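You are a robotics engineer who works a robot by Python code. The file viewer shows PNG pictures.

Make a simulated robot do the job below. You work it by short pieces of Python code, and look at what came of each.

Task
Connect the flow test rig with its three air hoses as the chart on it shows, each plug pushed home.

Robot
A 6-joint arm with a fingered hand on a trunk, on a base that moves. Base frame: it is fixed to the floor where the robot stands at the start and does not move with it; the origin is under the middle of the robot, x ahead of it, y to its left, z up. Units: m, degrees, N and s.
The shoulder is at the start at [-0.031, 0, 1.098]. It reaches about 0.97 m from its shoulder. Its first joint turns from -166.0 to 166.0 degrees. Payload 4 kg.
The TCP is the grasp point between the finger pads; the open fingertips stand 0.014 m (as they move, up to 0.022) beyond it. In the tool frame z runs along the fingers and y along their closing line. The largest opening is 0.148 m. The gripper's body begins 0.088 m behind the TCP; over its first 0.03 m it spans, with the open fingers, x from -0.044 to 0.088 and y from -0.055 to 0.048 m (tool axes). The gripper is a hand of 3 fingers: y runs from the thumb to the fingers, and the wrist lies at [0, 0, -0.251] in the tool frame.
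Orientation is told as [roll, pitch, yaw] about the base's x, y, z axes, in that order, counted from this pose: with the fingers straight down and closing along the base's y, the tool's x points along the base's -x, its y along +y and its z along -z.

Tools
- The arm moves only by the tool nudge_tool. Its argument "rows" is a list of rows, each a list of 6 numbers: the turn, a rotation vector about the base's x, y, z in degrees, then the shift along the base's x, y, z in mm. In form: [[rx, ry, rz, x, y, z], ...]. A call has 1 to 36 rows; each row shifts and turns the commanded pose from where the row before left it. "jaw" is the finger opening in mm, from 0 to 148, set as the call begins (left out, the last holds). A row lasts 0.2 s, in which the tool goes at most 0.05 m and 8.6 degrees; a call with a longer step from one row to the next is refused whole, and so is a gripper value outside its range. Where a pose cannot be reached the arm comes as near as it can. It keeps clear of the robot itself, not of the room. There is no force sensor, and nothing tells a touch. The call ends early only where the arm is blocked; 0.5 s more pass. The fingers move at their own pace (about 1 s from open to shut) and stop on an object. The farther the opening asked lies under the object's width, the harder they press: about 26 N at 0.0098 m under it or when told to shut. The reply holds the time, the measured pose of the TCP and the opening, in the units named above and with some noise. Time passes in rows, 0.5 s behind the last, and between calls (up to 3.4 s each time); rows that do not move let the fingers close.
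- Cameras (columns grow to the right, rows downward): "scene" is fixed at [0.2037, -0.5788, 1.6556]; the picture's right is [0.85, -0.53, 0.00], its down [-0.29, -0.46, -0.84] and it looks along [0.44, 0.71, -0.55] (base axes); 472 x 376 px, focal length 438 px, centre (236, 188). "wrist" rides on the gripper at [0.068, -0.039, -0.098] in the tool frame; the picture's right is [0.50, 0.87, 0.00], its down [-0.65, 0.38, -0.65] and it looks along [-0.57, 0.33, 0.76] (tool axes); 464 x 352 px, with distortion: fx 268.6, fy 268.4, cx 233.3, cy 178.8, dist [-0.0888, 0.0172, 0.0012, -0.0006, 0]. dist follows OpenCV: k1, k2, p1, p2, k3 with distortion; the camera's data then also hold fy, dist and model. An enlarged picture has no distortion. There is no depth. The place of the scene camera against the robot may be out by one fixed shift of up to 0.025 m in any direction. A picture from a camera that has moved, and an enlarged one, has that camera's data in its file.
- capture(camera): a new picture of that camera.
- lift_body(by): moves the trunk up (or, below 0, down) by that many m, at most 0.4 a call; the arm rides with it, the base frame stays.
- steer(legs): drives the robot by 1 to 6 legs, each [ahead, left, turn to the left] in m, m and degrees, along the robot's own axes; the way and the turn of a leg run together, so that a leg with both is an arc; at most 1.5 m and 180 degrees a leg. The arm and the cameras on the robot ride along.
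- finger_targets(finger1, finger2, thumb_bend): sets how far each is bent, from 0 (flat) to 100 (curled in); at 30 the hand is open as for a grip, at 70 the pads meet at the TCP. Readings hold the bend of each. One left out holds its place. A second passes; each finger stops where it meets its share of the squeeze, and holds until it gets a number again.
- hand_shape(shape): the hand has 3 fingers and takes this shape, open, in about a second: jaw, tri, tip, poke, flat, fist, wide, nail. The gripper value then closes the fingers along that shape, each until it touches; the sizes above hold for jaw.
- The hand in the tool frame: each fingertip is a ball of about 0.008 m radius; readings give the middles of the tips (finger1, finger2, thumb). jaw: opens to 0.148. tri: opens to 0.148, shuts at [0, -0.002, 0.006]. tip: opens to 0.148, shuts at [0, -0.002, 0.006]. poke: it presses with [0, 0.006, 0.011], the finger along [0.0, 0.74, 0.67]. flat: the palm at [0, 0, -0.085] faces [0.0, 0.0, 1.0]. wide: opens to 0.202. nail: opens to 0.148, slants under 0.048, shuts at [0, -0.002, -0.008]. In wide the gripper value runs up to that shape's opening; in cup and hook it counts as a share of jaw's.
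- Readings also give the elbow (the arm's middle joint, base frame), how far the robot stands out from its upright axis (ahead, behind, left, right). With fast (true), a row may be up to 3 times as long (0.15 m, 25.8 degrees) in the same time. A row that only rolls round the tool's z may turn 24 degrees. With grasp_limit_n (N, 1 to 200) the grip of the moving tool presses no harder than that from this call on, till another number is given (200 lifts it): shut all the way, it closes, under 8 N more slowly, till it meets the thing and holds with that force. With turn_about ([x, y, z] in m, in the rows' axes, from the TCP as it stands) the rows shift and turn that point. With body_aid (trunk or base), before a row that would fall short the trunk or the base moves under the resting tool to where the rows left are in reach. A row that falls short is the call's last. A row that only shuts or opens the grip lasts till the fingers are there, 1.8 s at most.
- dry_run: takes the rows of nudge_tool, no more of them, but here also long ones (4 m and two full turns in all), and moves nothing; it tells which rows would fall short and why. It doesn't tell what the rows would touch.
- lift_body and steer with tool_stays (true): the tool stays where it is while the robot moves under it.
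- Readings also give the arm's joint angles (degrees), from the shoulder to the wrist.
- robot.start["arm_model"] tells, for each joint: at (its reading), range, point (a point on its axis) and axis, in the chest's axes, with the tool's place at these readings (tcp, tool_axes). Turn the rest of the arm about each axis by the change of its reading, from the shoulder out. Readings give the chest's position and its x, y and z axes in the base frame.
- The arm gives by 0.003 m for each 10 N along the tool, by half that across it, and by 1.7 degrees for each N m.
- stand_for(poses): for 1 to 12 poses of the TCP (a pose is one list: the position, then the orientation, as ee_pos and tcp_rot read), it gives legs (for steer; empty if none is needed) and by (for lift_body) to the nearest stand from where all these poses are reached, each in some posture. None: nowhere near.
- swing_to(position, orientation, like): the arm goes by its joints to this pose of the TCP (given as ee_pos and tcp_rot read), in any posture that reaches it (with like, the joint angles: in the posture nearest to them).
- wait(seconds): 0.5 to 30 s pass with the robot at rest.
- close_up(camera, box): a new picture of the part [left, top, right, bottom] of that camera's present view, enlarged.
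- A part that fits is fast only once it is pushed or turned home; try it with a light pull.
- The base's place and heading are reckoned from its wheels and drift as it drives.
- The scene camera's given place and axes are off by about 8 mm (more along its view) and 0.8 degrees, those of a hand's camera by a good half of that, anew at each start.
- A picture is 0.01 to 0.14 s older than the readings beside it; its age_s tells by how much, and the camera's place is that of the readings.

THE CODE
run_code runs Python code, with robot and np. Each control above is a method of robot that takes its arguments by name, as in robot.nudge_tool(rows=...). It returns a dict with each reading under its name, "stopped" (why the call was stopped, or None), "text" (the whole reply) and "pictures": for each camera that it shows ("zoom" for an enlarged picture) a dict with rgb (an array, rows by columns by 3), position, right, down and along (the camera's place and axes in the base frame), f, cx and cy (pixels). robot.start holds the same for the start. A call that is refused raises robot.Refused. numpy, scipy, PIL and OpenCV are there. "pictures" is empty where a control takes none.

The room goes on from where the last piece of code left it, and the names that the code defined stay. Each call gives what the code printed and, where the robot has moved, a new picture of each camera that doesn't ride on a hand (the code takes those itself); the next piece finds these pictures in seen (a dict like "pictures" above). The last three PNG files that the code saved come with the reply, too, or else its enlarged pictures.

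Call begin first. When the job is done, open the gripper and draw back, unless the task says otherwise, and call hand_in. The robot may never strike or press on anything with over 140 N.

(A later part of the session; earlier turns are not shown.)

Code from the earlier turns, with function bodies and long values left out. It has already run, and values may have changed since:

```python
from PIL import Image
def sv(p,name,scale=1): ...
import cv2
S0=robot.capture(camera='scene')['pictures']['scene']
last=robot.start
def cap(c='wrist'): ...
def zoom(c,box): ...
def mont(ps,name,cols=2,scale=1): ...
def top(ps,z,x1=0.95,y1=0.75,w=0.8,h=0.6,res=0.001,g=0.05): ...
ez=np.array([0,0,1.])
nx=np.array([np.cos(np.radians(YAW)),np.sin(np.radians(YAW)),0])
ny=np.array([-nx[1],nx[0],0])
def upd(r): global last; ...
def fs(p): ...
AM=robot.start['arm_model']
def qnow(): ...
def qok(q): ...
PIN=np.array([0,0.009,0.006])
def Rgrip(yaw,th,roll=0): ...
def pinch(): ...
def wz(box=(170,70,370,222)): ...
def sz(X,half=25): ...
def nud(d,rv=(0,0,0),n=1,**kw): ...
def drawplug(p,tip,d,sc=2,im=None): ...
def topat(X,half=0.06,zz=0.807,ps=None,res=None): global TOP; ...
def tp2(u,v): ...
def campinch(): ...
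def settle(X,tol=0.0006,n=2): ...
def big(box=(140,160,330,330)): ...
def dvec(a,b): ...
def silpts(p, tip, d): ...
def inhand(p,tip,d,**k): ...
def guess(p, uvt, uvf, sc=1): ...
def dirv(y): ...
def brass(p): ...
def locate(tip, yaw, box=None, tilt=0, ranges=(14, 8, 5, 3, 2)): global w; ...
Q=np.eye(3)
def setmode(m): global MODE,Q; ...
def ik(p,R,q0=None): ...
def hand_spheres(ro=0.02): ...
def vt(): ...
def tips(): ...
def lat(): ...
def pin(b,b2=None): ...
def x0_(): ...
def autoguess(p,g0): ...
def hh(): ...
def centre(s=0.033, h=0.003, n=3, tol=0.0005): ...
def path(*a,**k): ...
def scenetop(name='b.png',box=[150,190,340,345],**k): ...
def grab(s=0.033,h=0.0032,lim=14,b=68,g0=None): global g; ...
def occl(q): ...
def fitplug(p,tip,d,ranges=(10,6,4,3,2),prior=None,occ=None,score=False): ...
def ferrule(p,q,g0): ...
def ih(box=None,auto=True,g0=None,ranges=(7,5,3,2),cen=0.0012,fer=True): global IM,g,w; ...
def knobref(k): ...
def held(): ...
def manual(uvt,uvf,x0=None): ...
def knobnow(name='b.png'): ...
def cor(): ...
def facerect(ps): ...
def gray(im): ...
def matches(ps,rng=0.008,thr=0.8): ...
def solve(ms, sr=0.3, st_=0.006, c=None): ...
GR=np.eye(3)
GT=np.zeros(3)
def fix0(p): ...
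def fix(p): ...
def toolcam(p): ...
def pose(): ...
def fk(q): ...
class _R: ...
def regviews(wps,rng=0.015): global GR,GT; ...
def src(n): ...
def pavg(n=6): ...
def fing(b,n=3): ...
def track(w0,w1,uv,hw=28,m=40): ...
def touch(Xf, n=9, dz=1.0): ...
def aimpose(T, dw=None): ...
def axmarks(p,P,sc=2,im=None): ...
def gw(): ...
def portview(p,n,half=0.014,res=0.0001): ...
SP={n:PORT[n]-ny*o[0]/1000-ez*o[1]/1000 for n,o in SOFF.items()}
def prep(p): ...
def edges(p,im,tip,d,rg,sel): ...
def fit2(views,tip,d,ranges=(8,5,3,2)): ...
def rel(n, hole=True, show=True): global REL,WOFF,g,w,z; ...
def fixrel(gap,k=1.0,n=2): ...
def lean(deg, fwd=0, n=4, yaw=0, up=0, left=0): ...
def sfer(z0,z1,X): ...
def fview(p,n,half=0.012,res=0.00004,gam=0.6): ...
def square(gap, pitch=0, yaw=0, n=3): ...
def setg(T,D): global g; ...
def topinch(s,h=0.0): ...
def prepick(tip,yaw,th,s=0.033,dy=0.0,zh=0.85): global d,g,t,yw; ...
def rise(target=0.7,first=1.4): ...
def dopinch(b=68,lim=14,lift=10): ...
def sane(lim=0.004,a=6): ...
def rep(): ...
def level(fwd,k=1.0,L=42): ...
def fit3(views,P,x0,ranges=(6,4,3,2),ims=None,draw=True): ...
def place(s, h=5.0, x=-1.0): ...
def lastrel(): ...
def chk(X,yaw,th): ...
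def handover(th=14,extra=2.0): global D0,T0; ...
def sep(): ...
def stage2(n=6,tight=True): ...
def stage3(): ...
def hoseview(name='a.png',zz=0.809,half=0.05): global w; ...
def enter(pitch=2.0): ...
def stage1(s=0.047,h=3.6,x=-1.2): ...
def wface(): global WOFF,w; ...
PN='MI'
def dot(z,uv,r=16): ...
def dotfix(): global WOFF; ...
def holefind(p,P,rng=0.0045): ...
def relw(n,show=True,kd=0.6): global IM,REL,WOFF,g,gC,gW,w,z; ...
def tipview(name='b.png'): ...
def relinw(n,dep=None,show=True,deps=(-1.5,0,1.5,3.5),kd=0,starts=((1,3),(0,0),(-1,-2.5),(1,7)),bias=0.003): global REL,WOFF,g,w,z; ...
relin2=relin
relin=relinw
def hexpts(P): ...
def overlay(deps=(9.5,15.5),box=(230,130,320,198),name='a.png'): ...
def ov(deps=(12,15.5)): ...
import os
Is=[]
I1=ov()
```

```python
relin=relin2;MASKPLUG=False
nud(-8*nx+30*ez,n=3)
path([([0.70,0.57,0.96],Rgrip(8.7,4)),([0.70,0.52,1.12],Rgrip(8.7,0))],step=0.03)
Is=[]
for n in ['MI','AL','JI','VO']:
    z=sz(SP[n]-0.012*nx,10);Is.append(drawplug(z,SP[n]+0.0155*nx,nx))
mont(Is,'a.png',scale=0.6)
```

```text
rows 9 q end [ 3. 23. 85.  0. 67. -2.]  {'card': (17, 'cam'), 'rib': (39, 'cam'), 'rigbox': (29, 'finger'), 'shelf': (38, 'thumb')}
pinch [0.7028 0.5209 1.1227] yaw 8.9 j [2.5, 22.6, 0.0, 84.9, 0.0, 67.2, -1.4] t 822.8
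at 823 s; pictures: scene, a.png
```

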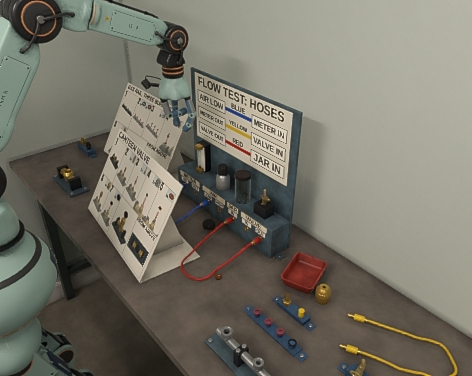

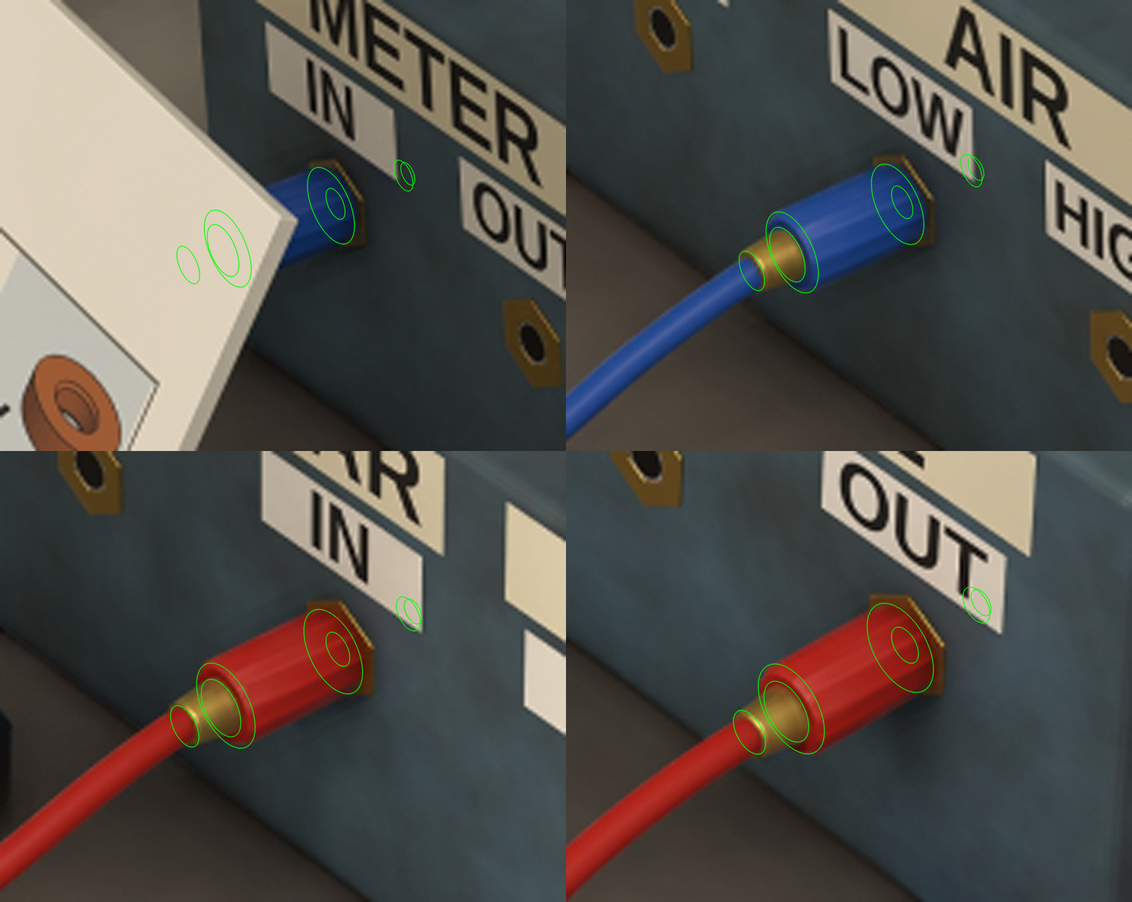

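```python
ps=[fs(zoom('scene',b)) for b in ([130,170,330,330],[270,220,472,376],[170,250,340,376])]
im=top(ps,0.805,x1=1.05,y1=0.65,w=1.15,h=0.70,res=0.0008);sv({'rgb':im},'a.png')
sv(ps[1],'b.png',2)
print(last['text'])
```

```text
time: 822.8
ee_pos: [0.6956, 0.5139, 1.1288]
tcp_rot: [0.4, -0.3, -81.2]
gripper_width: 0.0369
shape: fingers
bend: [61.0, 61.0, 99.0]
fingertips: [[0.0208, 0.0123, 0.006], [-0.0215, 0.0128, 0.0059], [0.0002, 0.0284, -0.0386]]
joint angles: [2.5, 22.6, 0.0, 84.9, 0.0, 67.2, -1.4]
elbow: [0.3624, 0.4764, 1.4771]
joints allow a turn about the tool's z of: [170.0, -170.0]
trunk travel left (down, up): [-0.31, 0.007]
robot x, y, heading: [0.1654, 0.4457, 9.8]
stands out: [0.579, 0.26, 0.343, 0.26]
chest position: [0.1266, 0.44, 1.1636]
chest axes: [[0.9818, 0.1701, -0.0847], [-0.1707, 0.9853, 0.0], [0.0835, 0.0145, 0.9964]]
at 823 s; pictures: a.png, b.png
```

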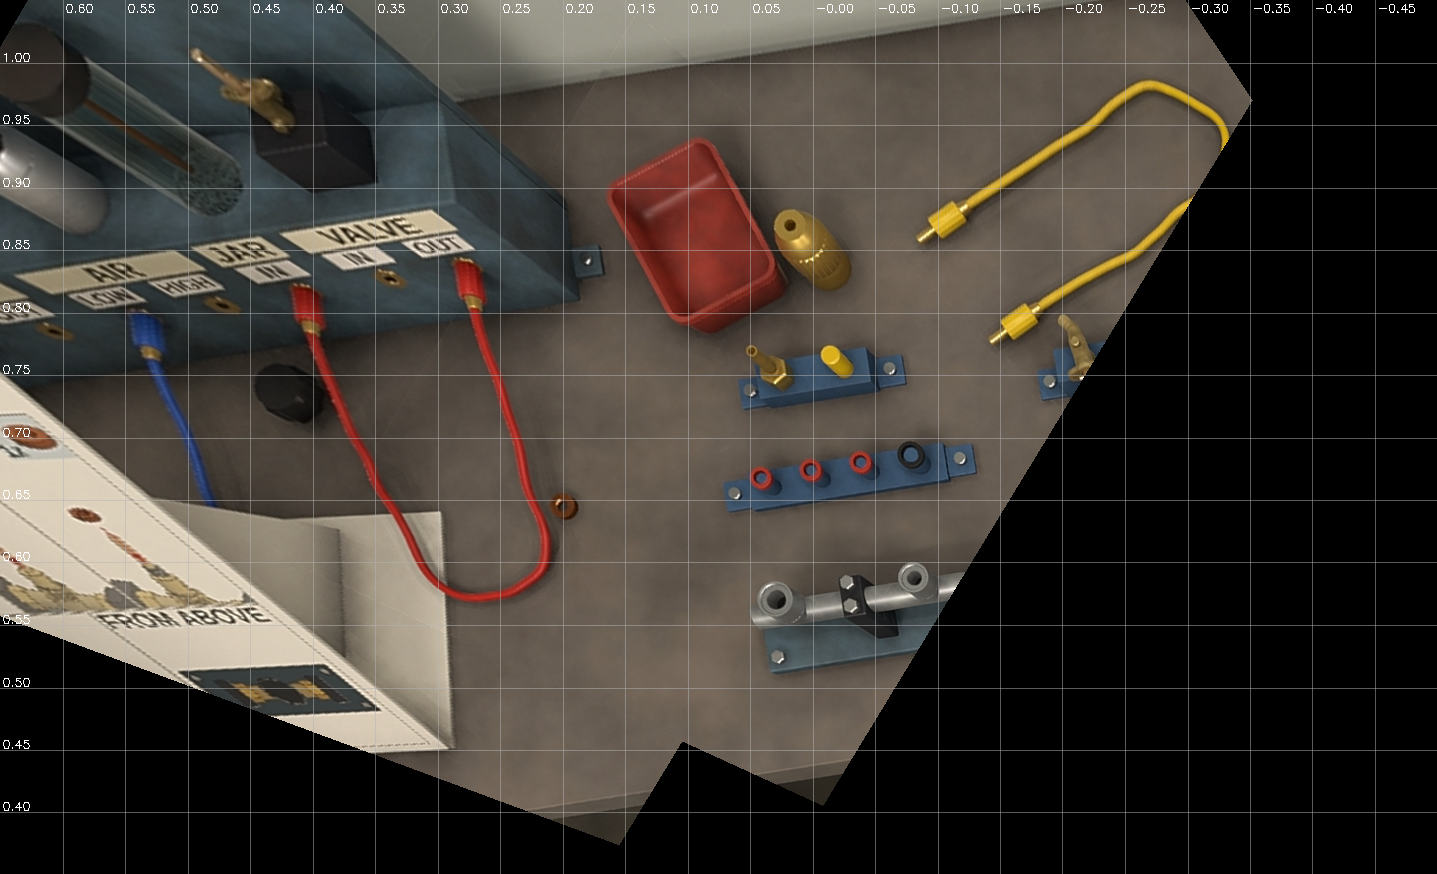

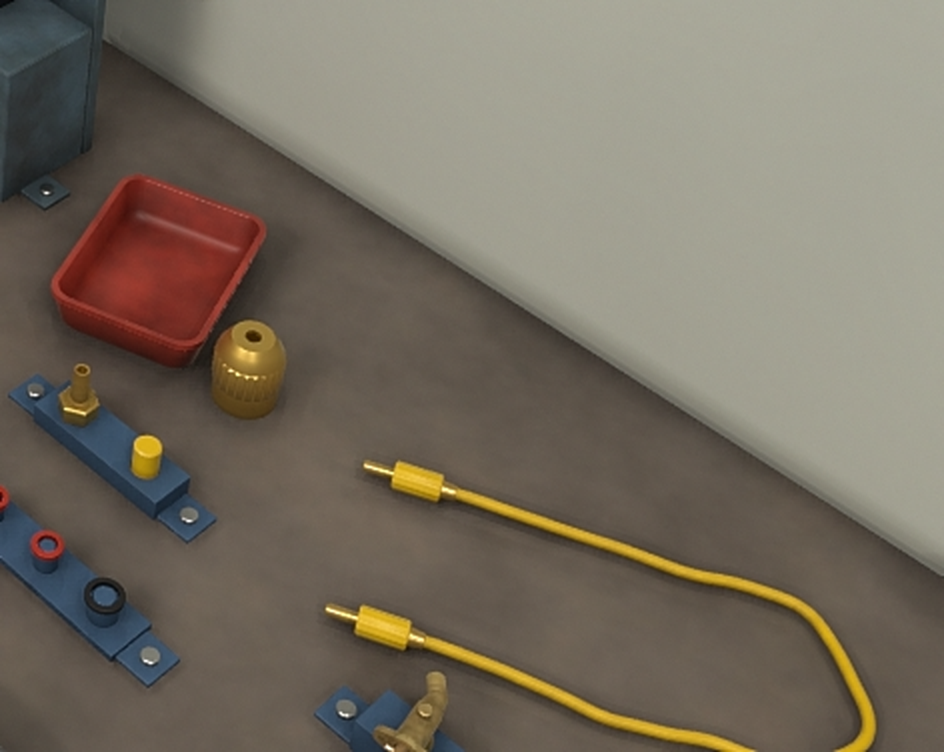

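```python
print(PIN,Q)
path([([0.68,0.50,1.17],Rgrip(8.7,0)),([0.50,0.22,1.17],Rgrip(-30,0))],step=0.04,astep=7)
sv(fix(cap()),'a.png',2)
```

```text
[0.    0.009 0.006] [[1. 0. 0.]
 [0. 1. 0.]
 [0. 0. 1.]]
rows 11 q end [ 46.   2. 108.   4.  66.  -8.]  {}
pinch [0.4998 0.2192 1.1706] yaw -30.3 j [46.3, 2.1, 0.0, 108.1, 4.1, 66.4, -7.6] t 825.4
at 825 s; pictures: scene, a.png
```

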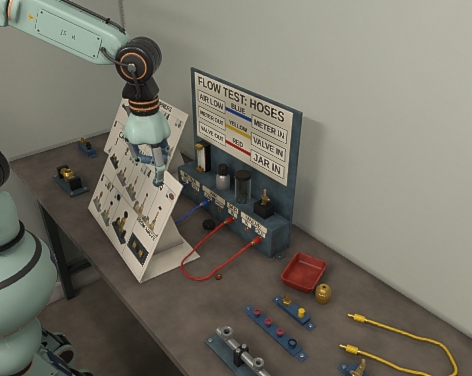

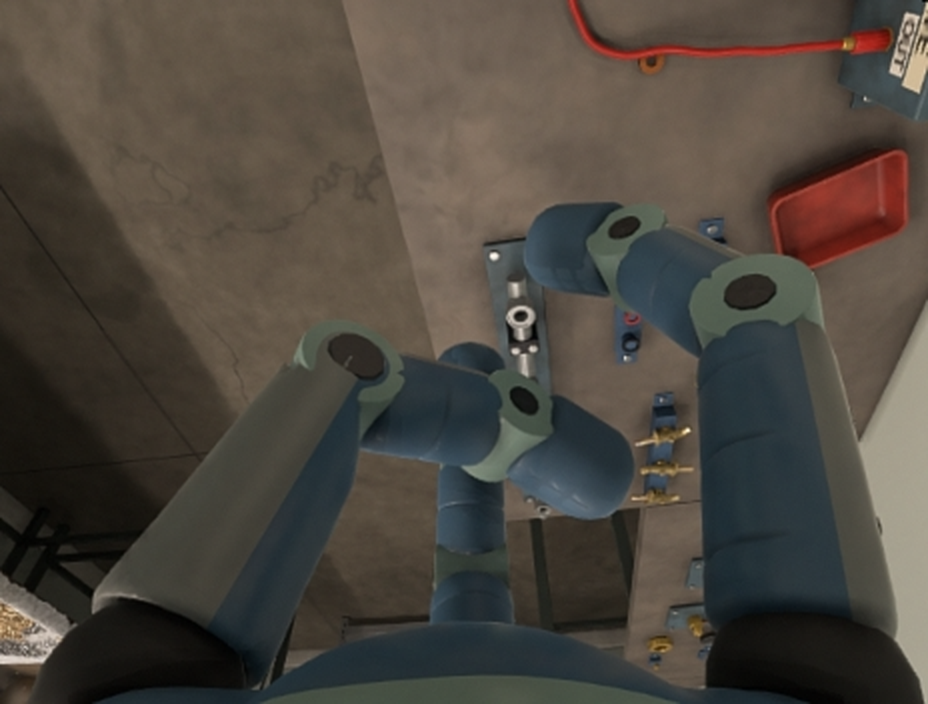

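```python
GR_L,GT_L=GR.copy(),GT.copy()
r=upd(robot.steer(legs=[[-0.056,-0.473,0]]));print(r['robot x, y, heading'],pinch())
r=upd(robot.hand_shape(shape='nail'));print(r['text'])
sv(fix(cap()),'a.png',2)
```

```text
[0.192, -0.0269, 9.5] [ 0.5288 -0.2552  1.171 ]
time: 830.8
ee_pos: [0.5198, -0.2551, 1.1745]
tcp_rot: [0.1, -0.1, -120.5]
gripper_width: 0.1369
shape: nail
bend: [32.0, 33.0, 33.0]
fingertips: [[0.0665, 0.0376, 0.0067], [-0.067, 0.0383, 0.0073], [-0.0003, -0.0787, 0.0079]]
joint angles: [46.2, 2.1, 0.0, 108.2, 3.9, 66.3, -7.4]
elbow: [0.2557, -0.0538, 1.5277]
trunk travel left (down, up): [-0.308, 0.009]
robot x, y, heading: [0.1919, -0.0266, 9.5]
stands out: [0.368, 0.26, 0.343, 0.368]
chest position: [0.1525, -0.0319, 1.1644]
chest axes: [[0.9822, 0.1678, -0.0848], [-0.1684, 0.9857, 0.0], [0.0836, 0.0142, 0.9964]]
at 831 s; pictures: scene, a.png
```

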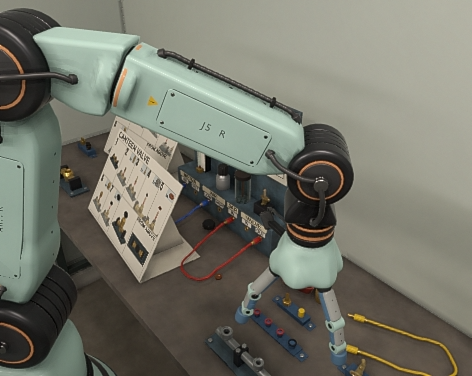

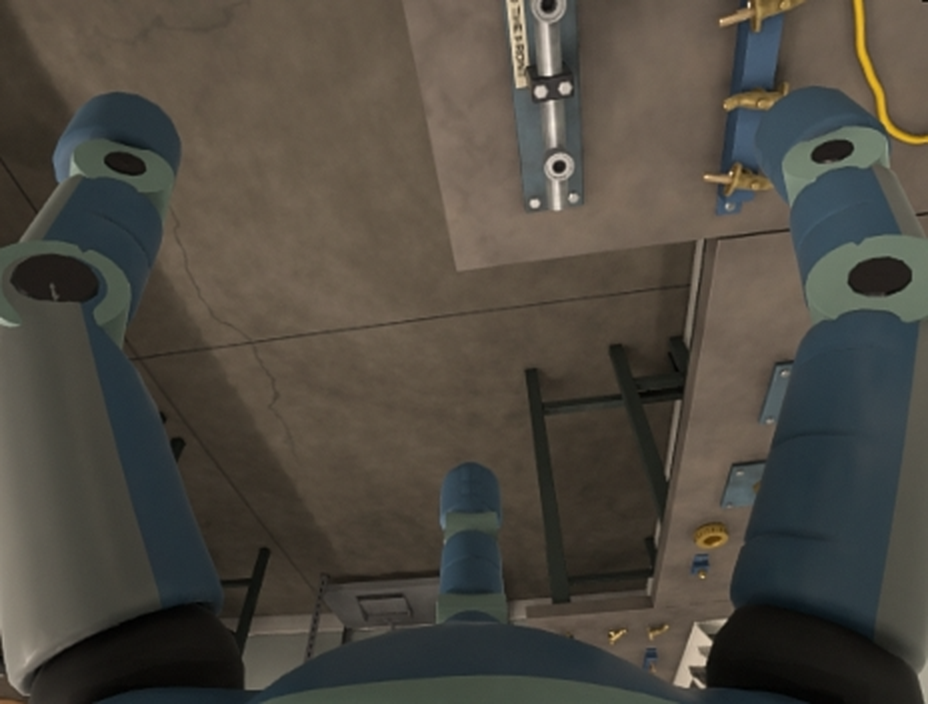

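```python
Is=[]
for j in (40,26,15):
    r=nud([0,0,0],n=5,jaw=j);print(j,r['gripper_width'],r['bend'],(vt()*1000).round(1).tolist());Is.append(wz((110,80,350,262)))
Is.append(sz(pinch()+[0,0,0.02],45))
mont(Is,'a.png',scale=1.5)
```

```text
40 0.0388 [63.0, 63.0, 52.0] [[24.1, 14.8, -7.9], [-23.9, 14.0, -7.1], [-0.2, -28.4, -8.0]]
26 0.0257 [68.0, 69.0, 56.0] [[17.2, 9.8, -7.3], [-17.6, 10.3, -9.7], [0.2, -20.3, -8.0]]
15 0.014 [72.0, 72.0, 60.0] [[13.1, 8.3, -8.0], [-13.2, 6.6, -7.8], [0.3, -15.5, -8.5]]
at 838 s; pictures: scene, a.png
```

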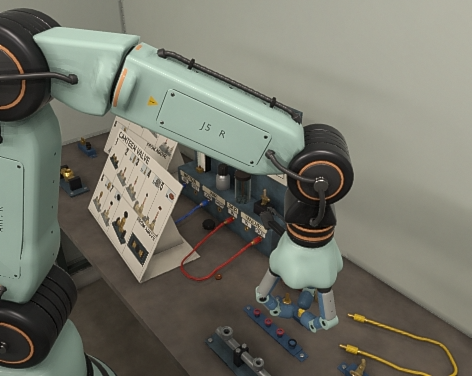

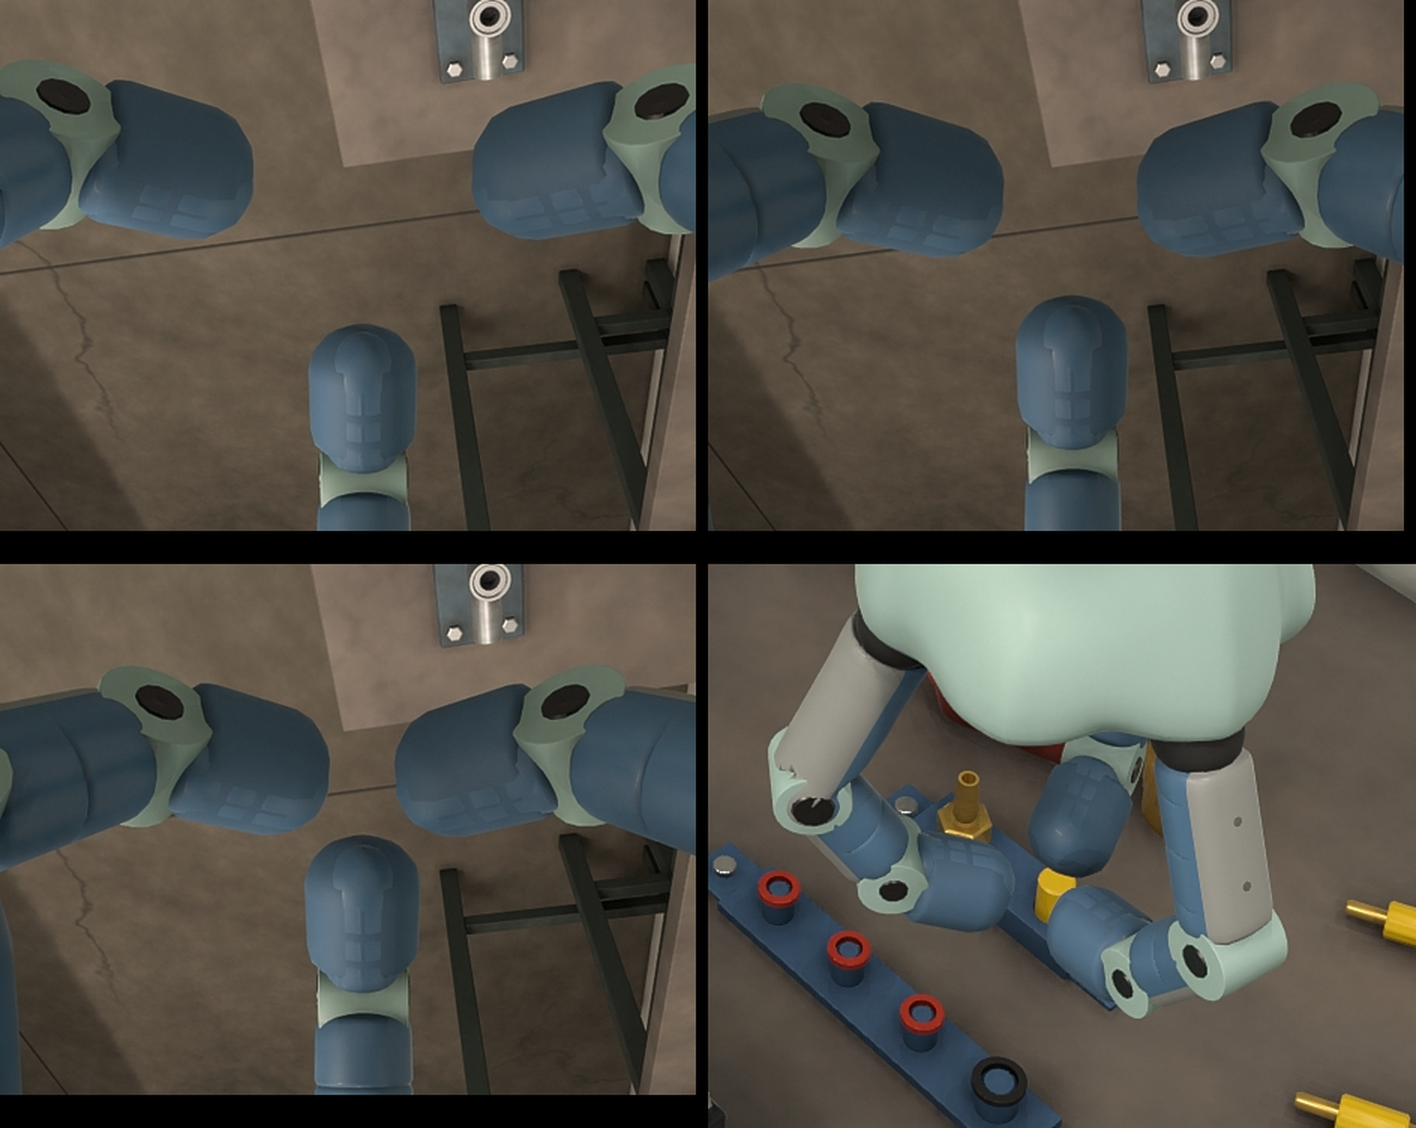

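```python
upd(robot.hand_shape(shape='jaw'))
path([([0.68,0.02,1.10],Rgrip(10,8))],step=0.04,astep=7)
path([([0.70,0.08,1.00],Rgrip(20,12))],step=0.04,astep=7)
f=fix(cap());ws=[wz(b) for b in ([100,0,364,200],[100,100,364,300])]
kw=dict(x1=0.98,y1=0.25,w=0.50,h=0.42,res=0.0007)
A=top(ws,0.804,**kw);B=top(ps,0.804,**kw);mont([A,B],'a.png');sv(f,'b.png',2)
```

```text
rows 9 q end [  6.  12. 106.   2.  49.  -7.]  {}
pinch [0.6798 0.0207 1.1005] yaw 10.0 j [5.8, 11.8, 0.0, 106.3, 2.5, 49.2, -7.5] t 841.2
rows 3 q end [ -0.  22. 110.   4.  31. -13.]  {}
pinch [0.6991 0.0795 0.9983] yaw 19.9 j [-0.5, 22.2, 0.0, 110.6, 3.3, 30.4, -12.3] t 842.3
at 842 s; pictures: scene, a.png, b.png
```

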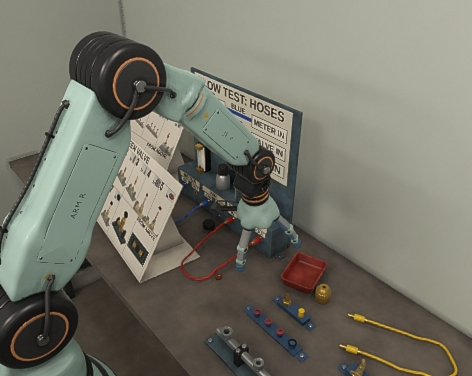

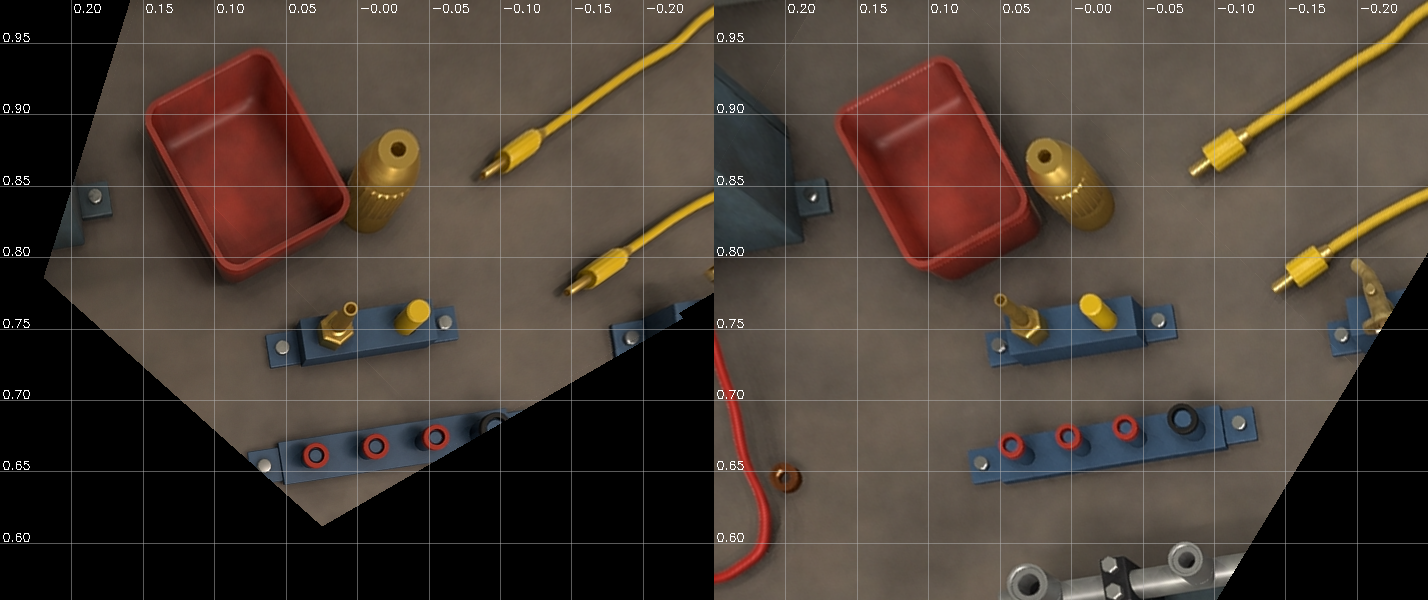

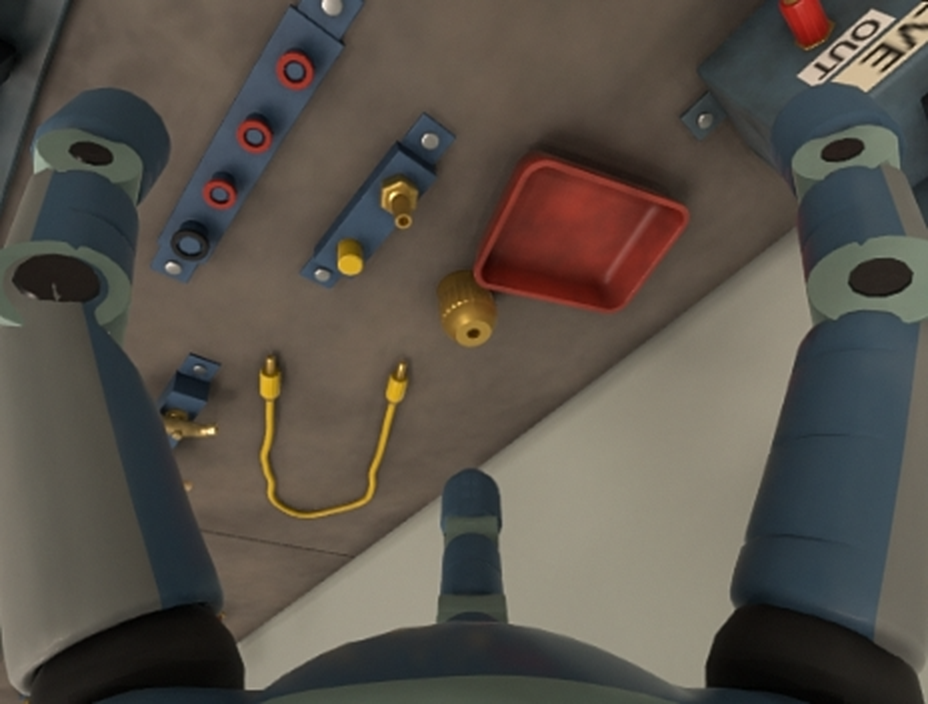

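```python
kw=dict(x1=0.94,y1=0.19,w=0.24,h=0.22,res=0.0005,g=0.02)
A=top(ws,0.828,**kw);B=top([fs(zoom('scene',[270,235,350,310]))],0.828,**kw);C=top([fs(S0)],0.828,**kw);mont([A,B,C],'a.png',cols=3)
```

```text
at 842 s; pictures: a.png
```

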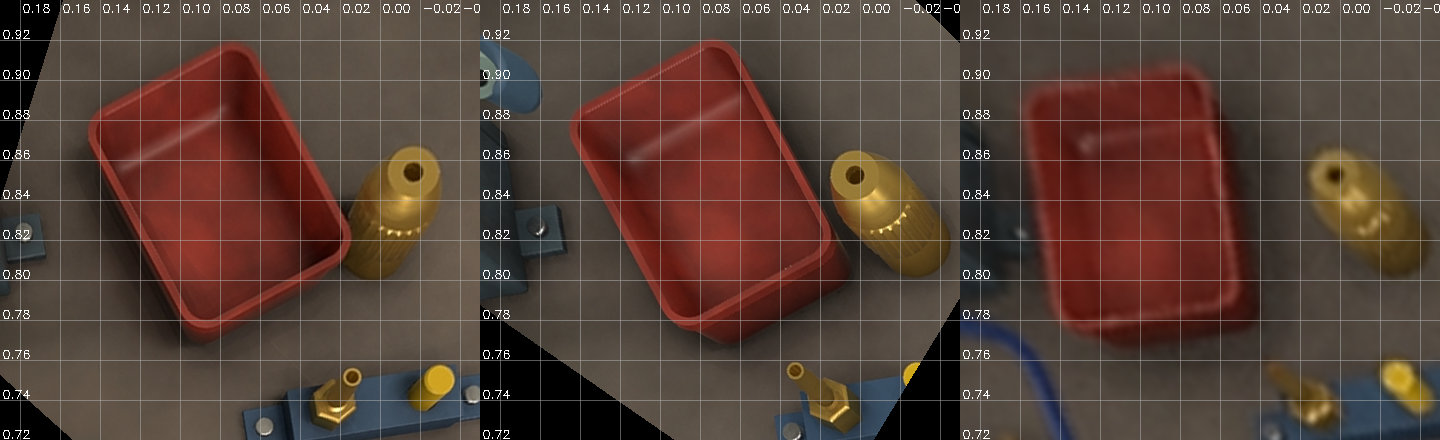

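```python
r=upd(robot.hand_shape(shape='poke'));print(r['bend'],(vt()*1000).round(1).tolist())
mont([fix(cap()),sz(pinch()+[0,0,0.04],40)],'a.png',scale=1.6)
```

```text
[78.0, 77.0, 93.0] [[14.8, 7.6, -29.9], [-15.5, 8.7, -29.3], [-0.6, 5.3, 5.4]]
at 844 s; pictures: scene, a.png
```

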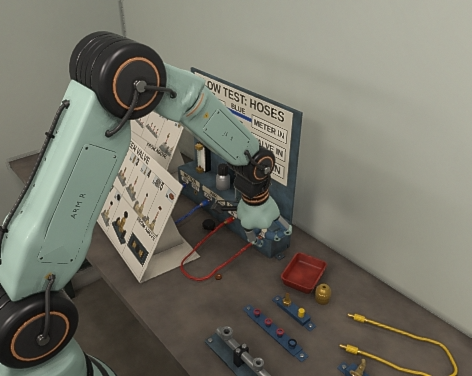

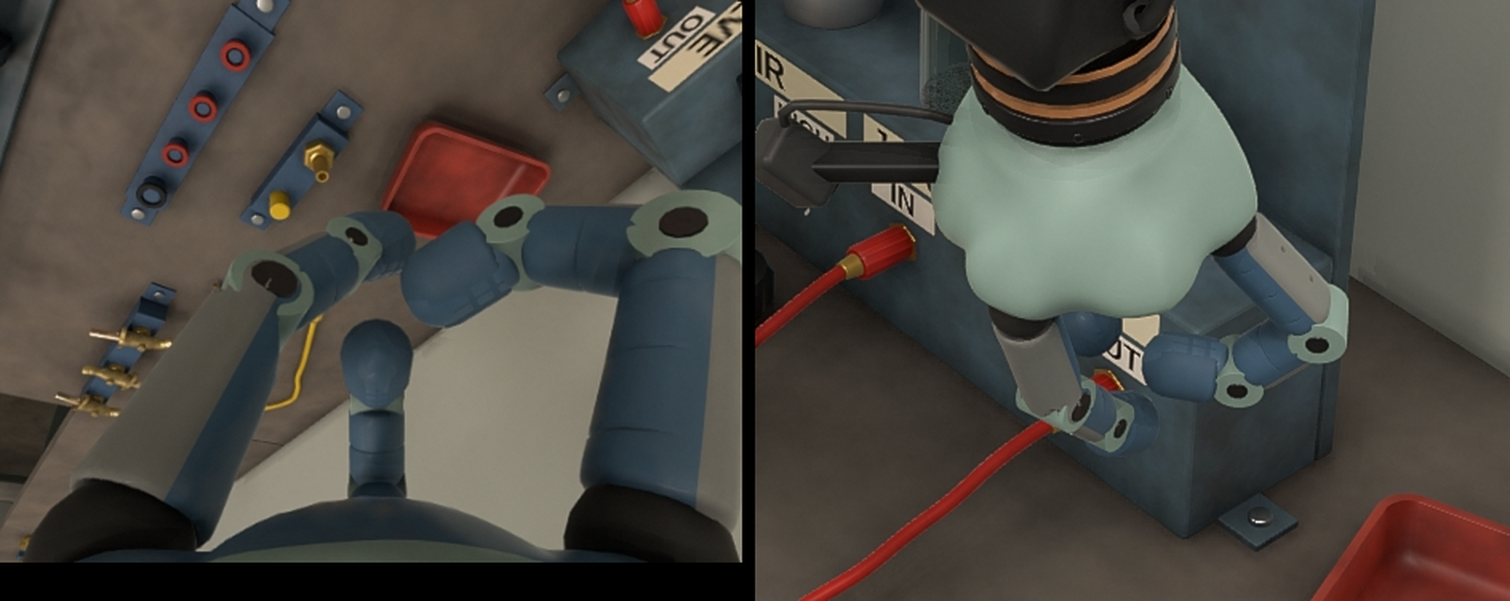

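```python
TP=np.array([-0.0006,0.0053,0.0054]);R=Rgrip(90,0)
def tp(X,R): return np.array(X)-R@TP+R@PIN
path([(tp([0.76,0.06,0.98],Rgrip(55,4)),Rgrip(55,4)),(tp([0.802,0.079,0.90],R),R),(tp([0.802,0.079,0.85],R),R)],step=0.025,astep=7)
path([(tp([0.802,0.079,0.821],R),R)],step=0.01)
mont([wz((120,70,350,244)),sz([0.81,0.09,0.83],40)],'a.png',scale=1.6)
```

```text
rows 15 q end [  1.  56.  71.   0.  48. -81.]  {}
pinch [0.8017 0.0822 0.8498] yaw -270.0 j [0.9, 56.2, 0.0, 70.9, 0.2, 48.5, -81.4] t 847.4
rows 3 q end [  1.  59.  70.   0.  46. -81.]  {'table': (13, 'tip')}
pinch [0.8001 0.0818 0.8196] yaw -269.9 j [0.9, 58.9, 0.0, 70.9, 0.3, 45.2, -81.4] t 848.4
at 848 s; pictures: scene, a.png
```

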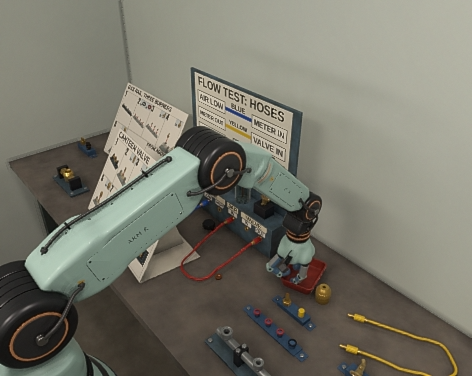

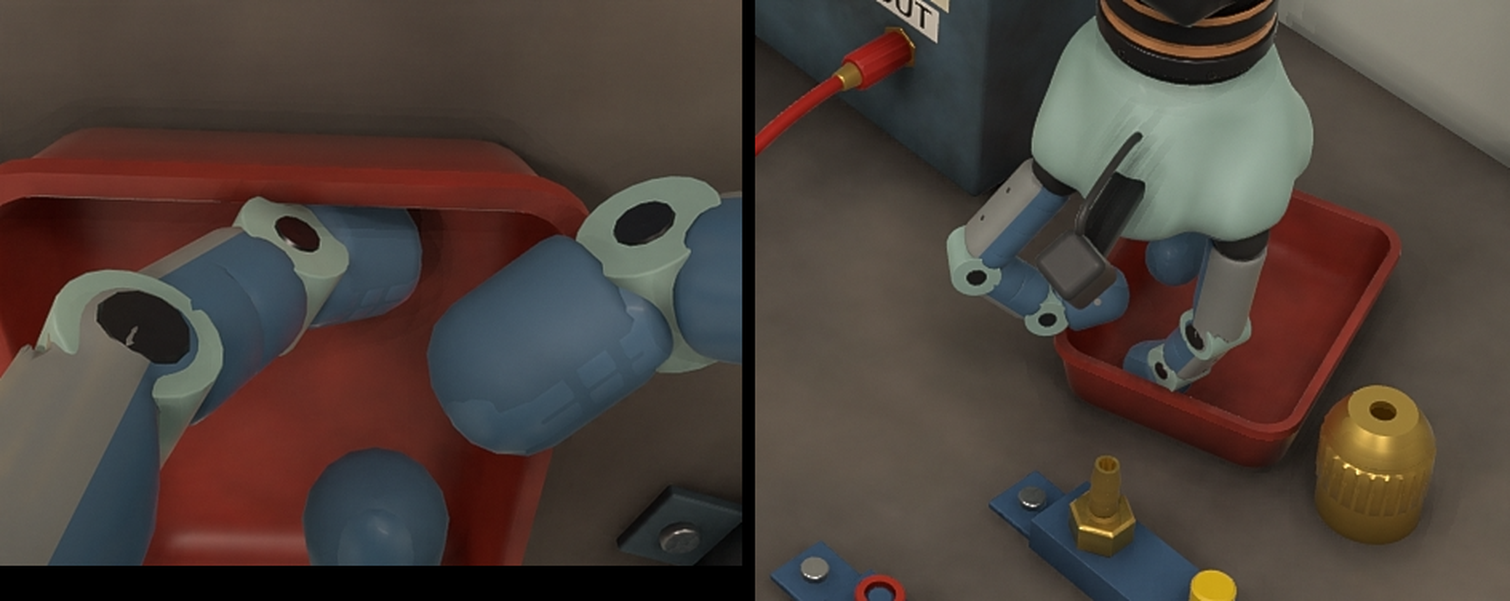

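```python
def trayview():
    B=top([fs(zoom('scene',[265,230,350,310]))],0.828,**kw)
    c=np.array([0.842,0.105]);pts=np.array([c+a*0.0615*nx[:2]+b*0.045*ny[:2] for a,b in((1,1),(1,-1),(-1,-1),(-1,1),(1,1))])
    cv2.polylines(B,[np.round(np.c_[(0.19-pts[:,1]),(0.94-pts[:,0])]/0.0005).astype('int32')],False,(0,255,255),1)
    return B
nud([-3,35,0],n=10)
sv({'rgb':trayview()},'a.png',1.5);print(pinch())
```

```text
[0.7964 0.1184 0.8206]
at 851 s; pictures: scene, a.png
```

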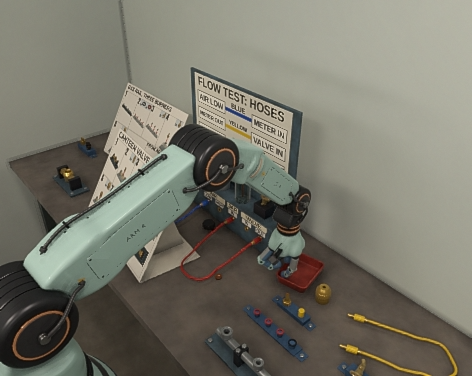

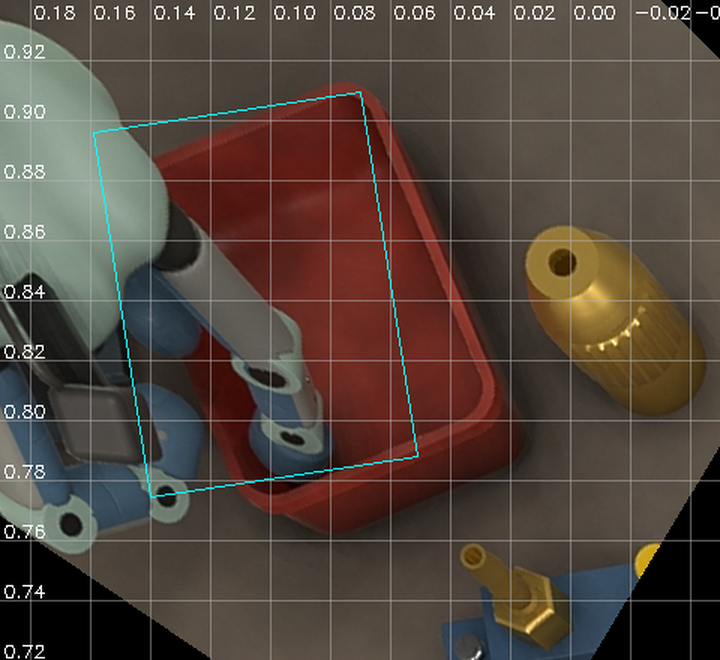

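```python
R=Rgrip(90,10);p,R0=pose();X=p+R0@TP
path([(tp(X+[0.004,0,0],R),R)],step=0.005,astep=3)
nud([4,24,0],n=8)
mont([cv2.resize(trayview(),None,fx=1.2,fy=1.2),cv2.resize(np.asarray(sz([0.82,0.14,0.85],35)['rgb']),None,fx=1.4,fy=1.4)],'a.png');print(pinch())
```

```text
rows 4 q end [  2.  59.  71.  15.  44. -92.]  {'table': (14, 'tip')}
pinch [0.8017 0.1175 0.8205] yaw -269.9 j [1.9, 59.4, 0.0, 70.7, 14.8, 44.4, -92.5] t 851.9
[0.8046 0.1421 0.8203]
at 854 s; pictures: scene, a.png
```

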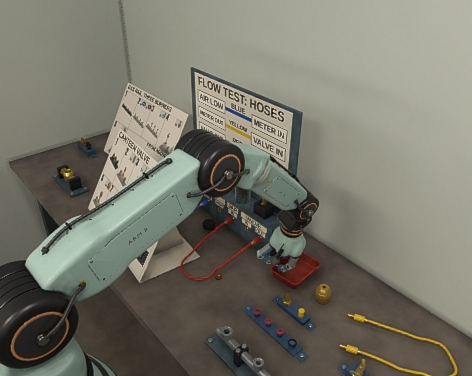

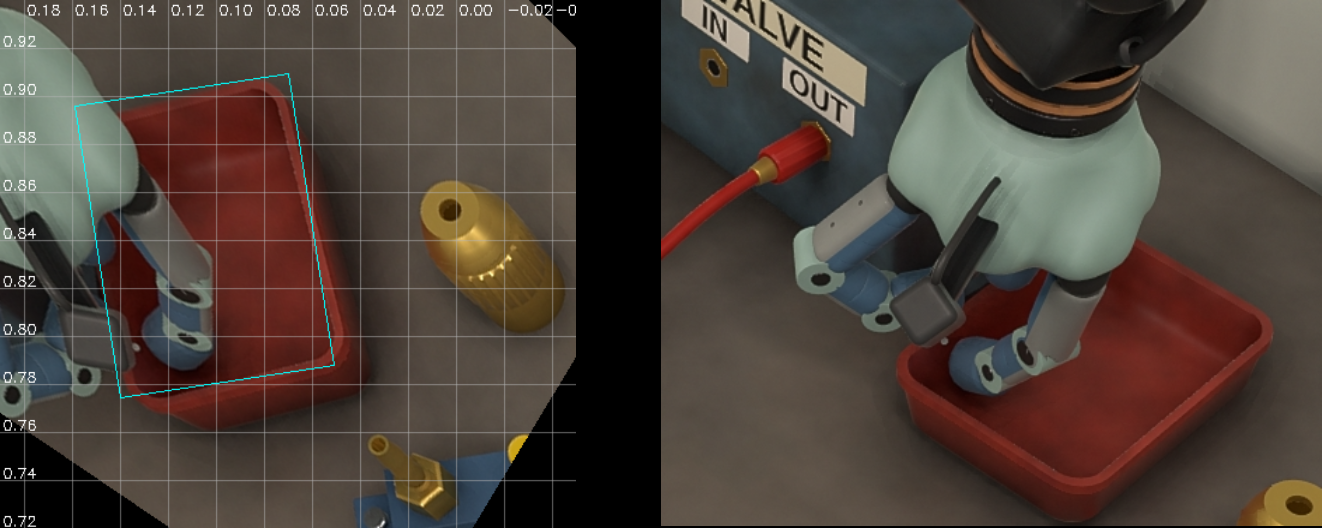

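```python
nud([3,6,0],n=3);nud([2,-6,0],n=2);nud([0,-8,60],n=4)
path([([0.76,0.03,0.98],Rgrip(90,5))],step=0.03)
sv({'rgb':trayview()},'a.png',1.5)
```

```text
rows 6 q end [  8.  38.  85.   7.  53. -92.]  {}
pinch [0.7617 0.0307 0.9799] yaw 90.0 j [8.1, 37.6, 0.0, 84.7, 8.0, 53.0, -92.8] t 858.3
at 858 s; pictures: scene, a.png
```

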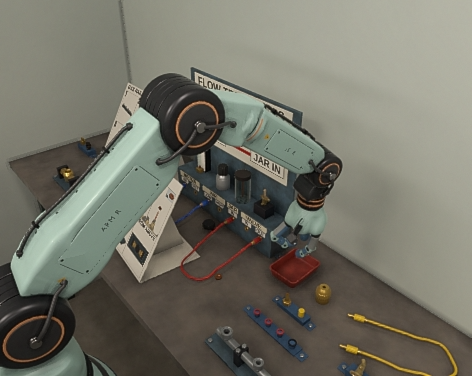

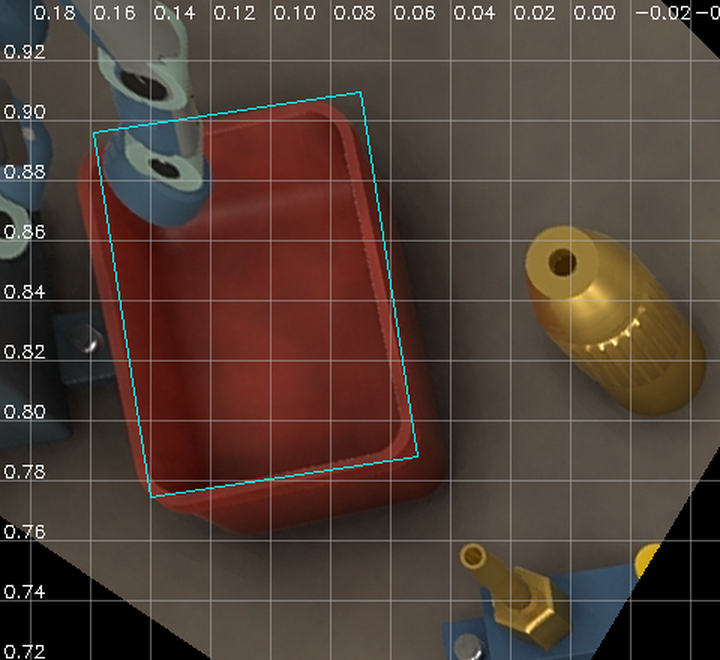

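```python
print(AM['range'])
q=qnow()
def tq(X,R,q0):
    q,e=ik(np.array(X),R,q0);print(np.round(X,3),q.round(0),'%.4f'%e,qok(q));return q
q0=q.copy();q0[-1]=140
for X in ([0.872,-0.107,0.80],[0.872,-0.107,0.95],[0.85,-0.13,1.1],[0.80,-0.15,1.25],[0.75,-0.15,1.35],[0.72,-0.1,1.42],[0.68,-0.1,1.42]):
    q0=tq(X,Rgrip(-148,0),q0)
```

```text
[[-164.0, 164.0], [-84.0, 118.0], [0.0, 0.0], [2.0, 147.0], [-164.0, 164.0], [-115.0, 115.0], [-172.0, 172.0]]
[ 0.872 -0.107  0.8  ] [ 17.  76.  39.   2.  61. 140.] 0.0000 True
[ 0.872 -0.107  0.95 ] [ 17.  61.  44.   2.  70. 140.] 0.0000 True
[ 0.85 -0.13  1.1 ] [ 20.  51.  40.   2.  85. 138.] 0.0000 True
[ 0.8  -0.15  1.25] [ 23.  43.  29.   2. 103. 136.] 0.0000 True
[ 0.75 -0.15  1.35] [ 24.  43.  12.   2. 120. 135.] 0.0035 False
[ 0.72 -0.1   1.42] [ 20.  36.  12.   2. 125. 139.] 0.0166 False
[ 0.68 -0.1   1.42] [ 21.  26.  30.   2. 120. 138.] 0.0000 False
at 858 s; pictures: none, as the robot has not moved
```

```python
path([([0.80,-0.06,1.0],Rgrip(10,0)),([0.84,-0.10,0.99],Rgrip(-70,0)),([0.865,-0.107,0.95],Rgrip(-148,0))],step=0.03,astep=8)
upd(robot.hand_shape(shape='nail'));nud([0,0,0],n=4,jaw=40)
t,d,yw,im=locate([0.857,-0.084,0.807],122);sv({'rgb':im},'a.png');sv(fix(cap()),'b.png',2)
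```

```text
rows 31 q end [ 17.  61.  44.   2.  71. 141.]  {}
pinch [ 0.8638 -0.1063  0.9497] yaw -148.2 j [16.6, 60.5, 0.0, 44.1, 1.5, 70.9, 141.1] t 864.9
tip [ 0.8553 -0.0823  0.8118] yaw 125.3 tilt -1.1 e 45.41
at 869 s; pictures: scene, a.png, b.png
```

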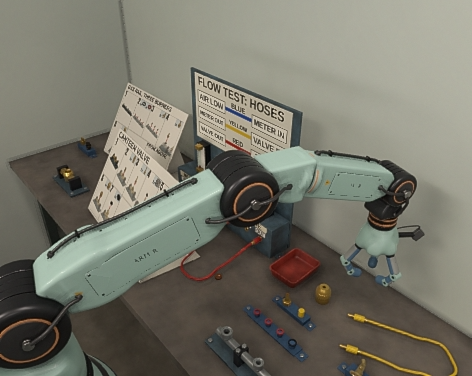

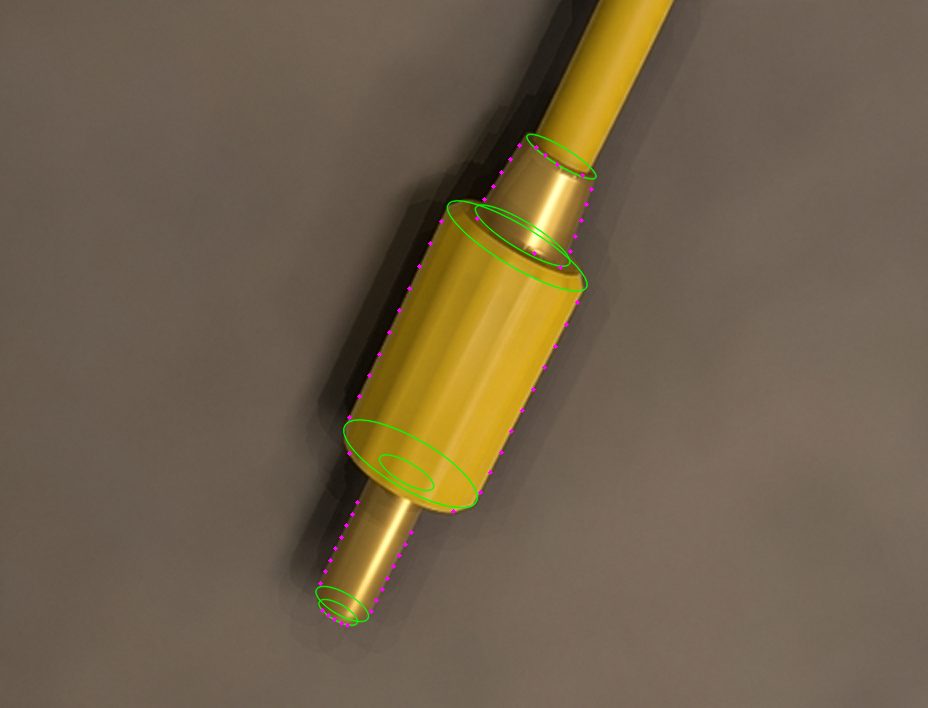

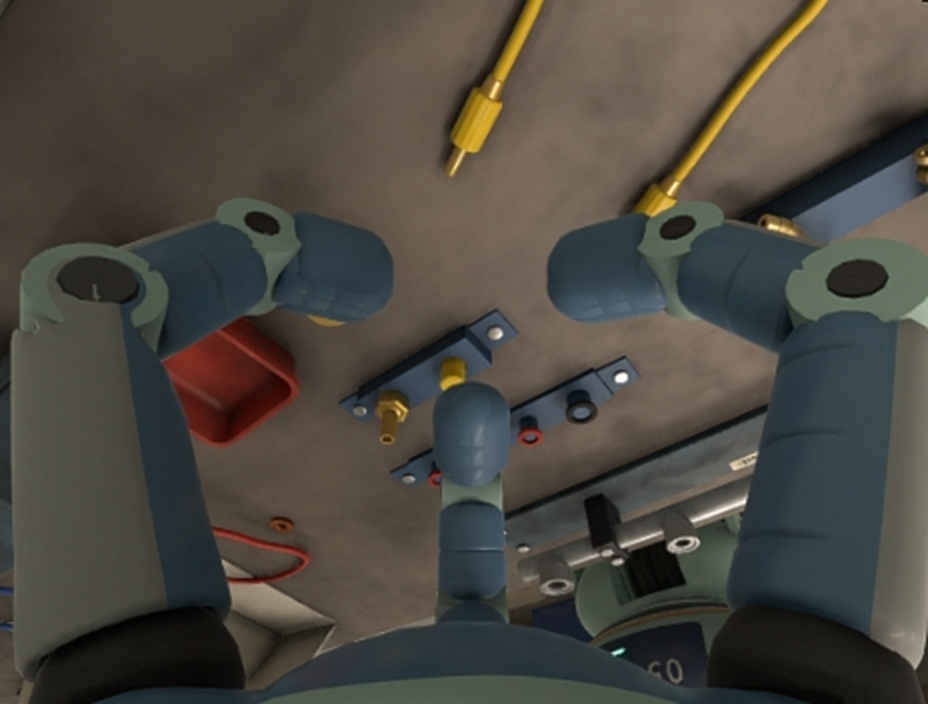

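```python
def tcp(X,R): return np.array(X)+R@PIN
def nailpose(t,d,zt,s=0.028):
    yw=np.degrees(np.arctan2(d[1],d[0]));R=Rgrip(yw+90,0);X=t-s*d-R@np.array([0,-0.004,0]);X[2]=zt;return tcp(X,R),R
path([nailpose(t,d,0.87)],step=0.02)
t,d,yw,im=locate([t[0],t[1],0.807],yw)
path([nailpose(t,d,0.826)],step=0.012)
t,d,yw,im=locate(t,yw,ranges=(8,5,3,2));sv({'rgb':im},'a.png');sv(sz(t-0.028*d,45),'b.png',2)
```

```text
rows 5 q end [ 17.  67.  46.   2.  63. 137.]  {}
pinch [ 0.8608 -0.1125  0.8636] yaw -144.5 j [16.9, 66.4, 0.0, 46.6, 1.9, 62.2, 136.6] t 870.4
tip [ 0.8482 -0.0786  0.7952] yaw 125.2 tilt 10.1 e 18.19
rows 4 q end [ 17.  70.  48.   2.  58. 137.]  {'table': (12, 'tip')}
pinch [ 0.8541 -0.1092  0.8198] yaw -144.9 j [16.6, 69.2, 0.0, 48.3, 2.0, 57.7, 137.3] t 871.6
tip [ 0.8546 -0.0839  0.8091] yaw 125.8 tilt -2.0 e 49.28
at 872 s; pictures: scene, a.png, b.png
```

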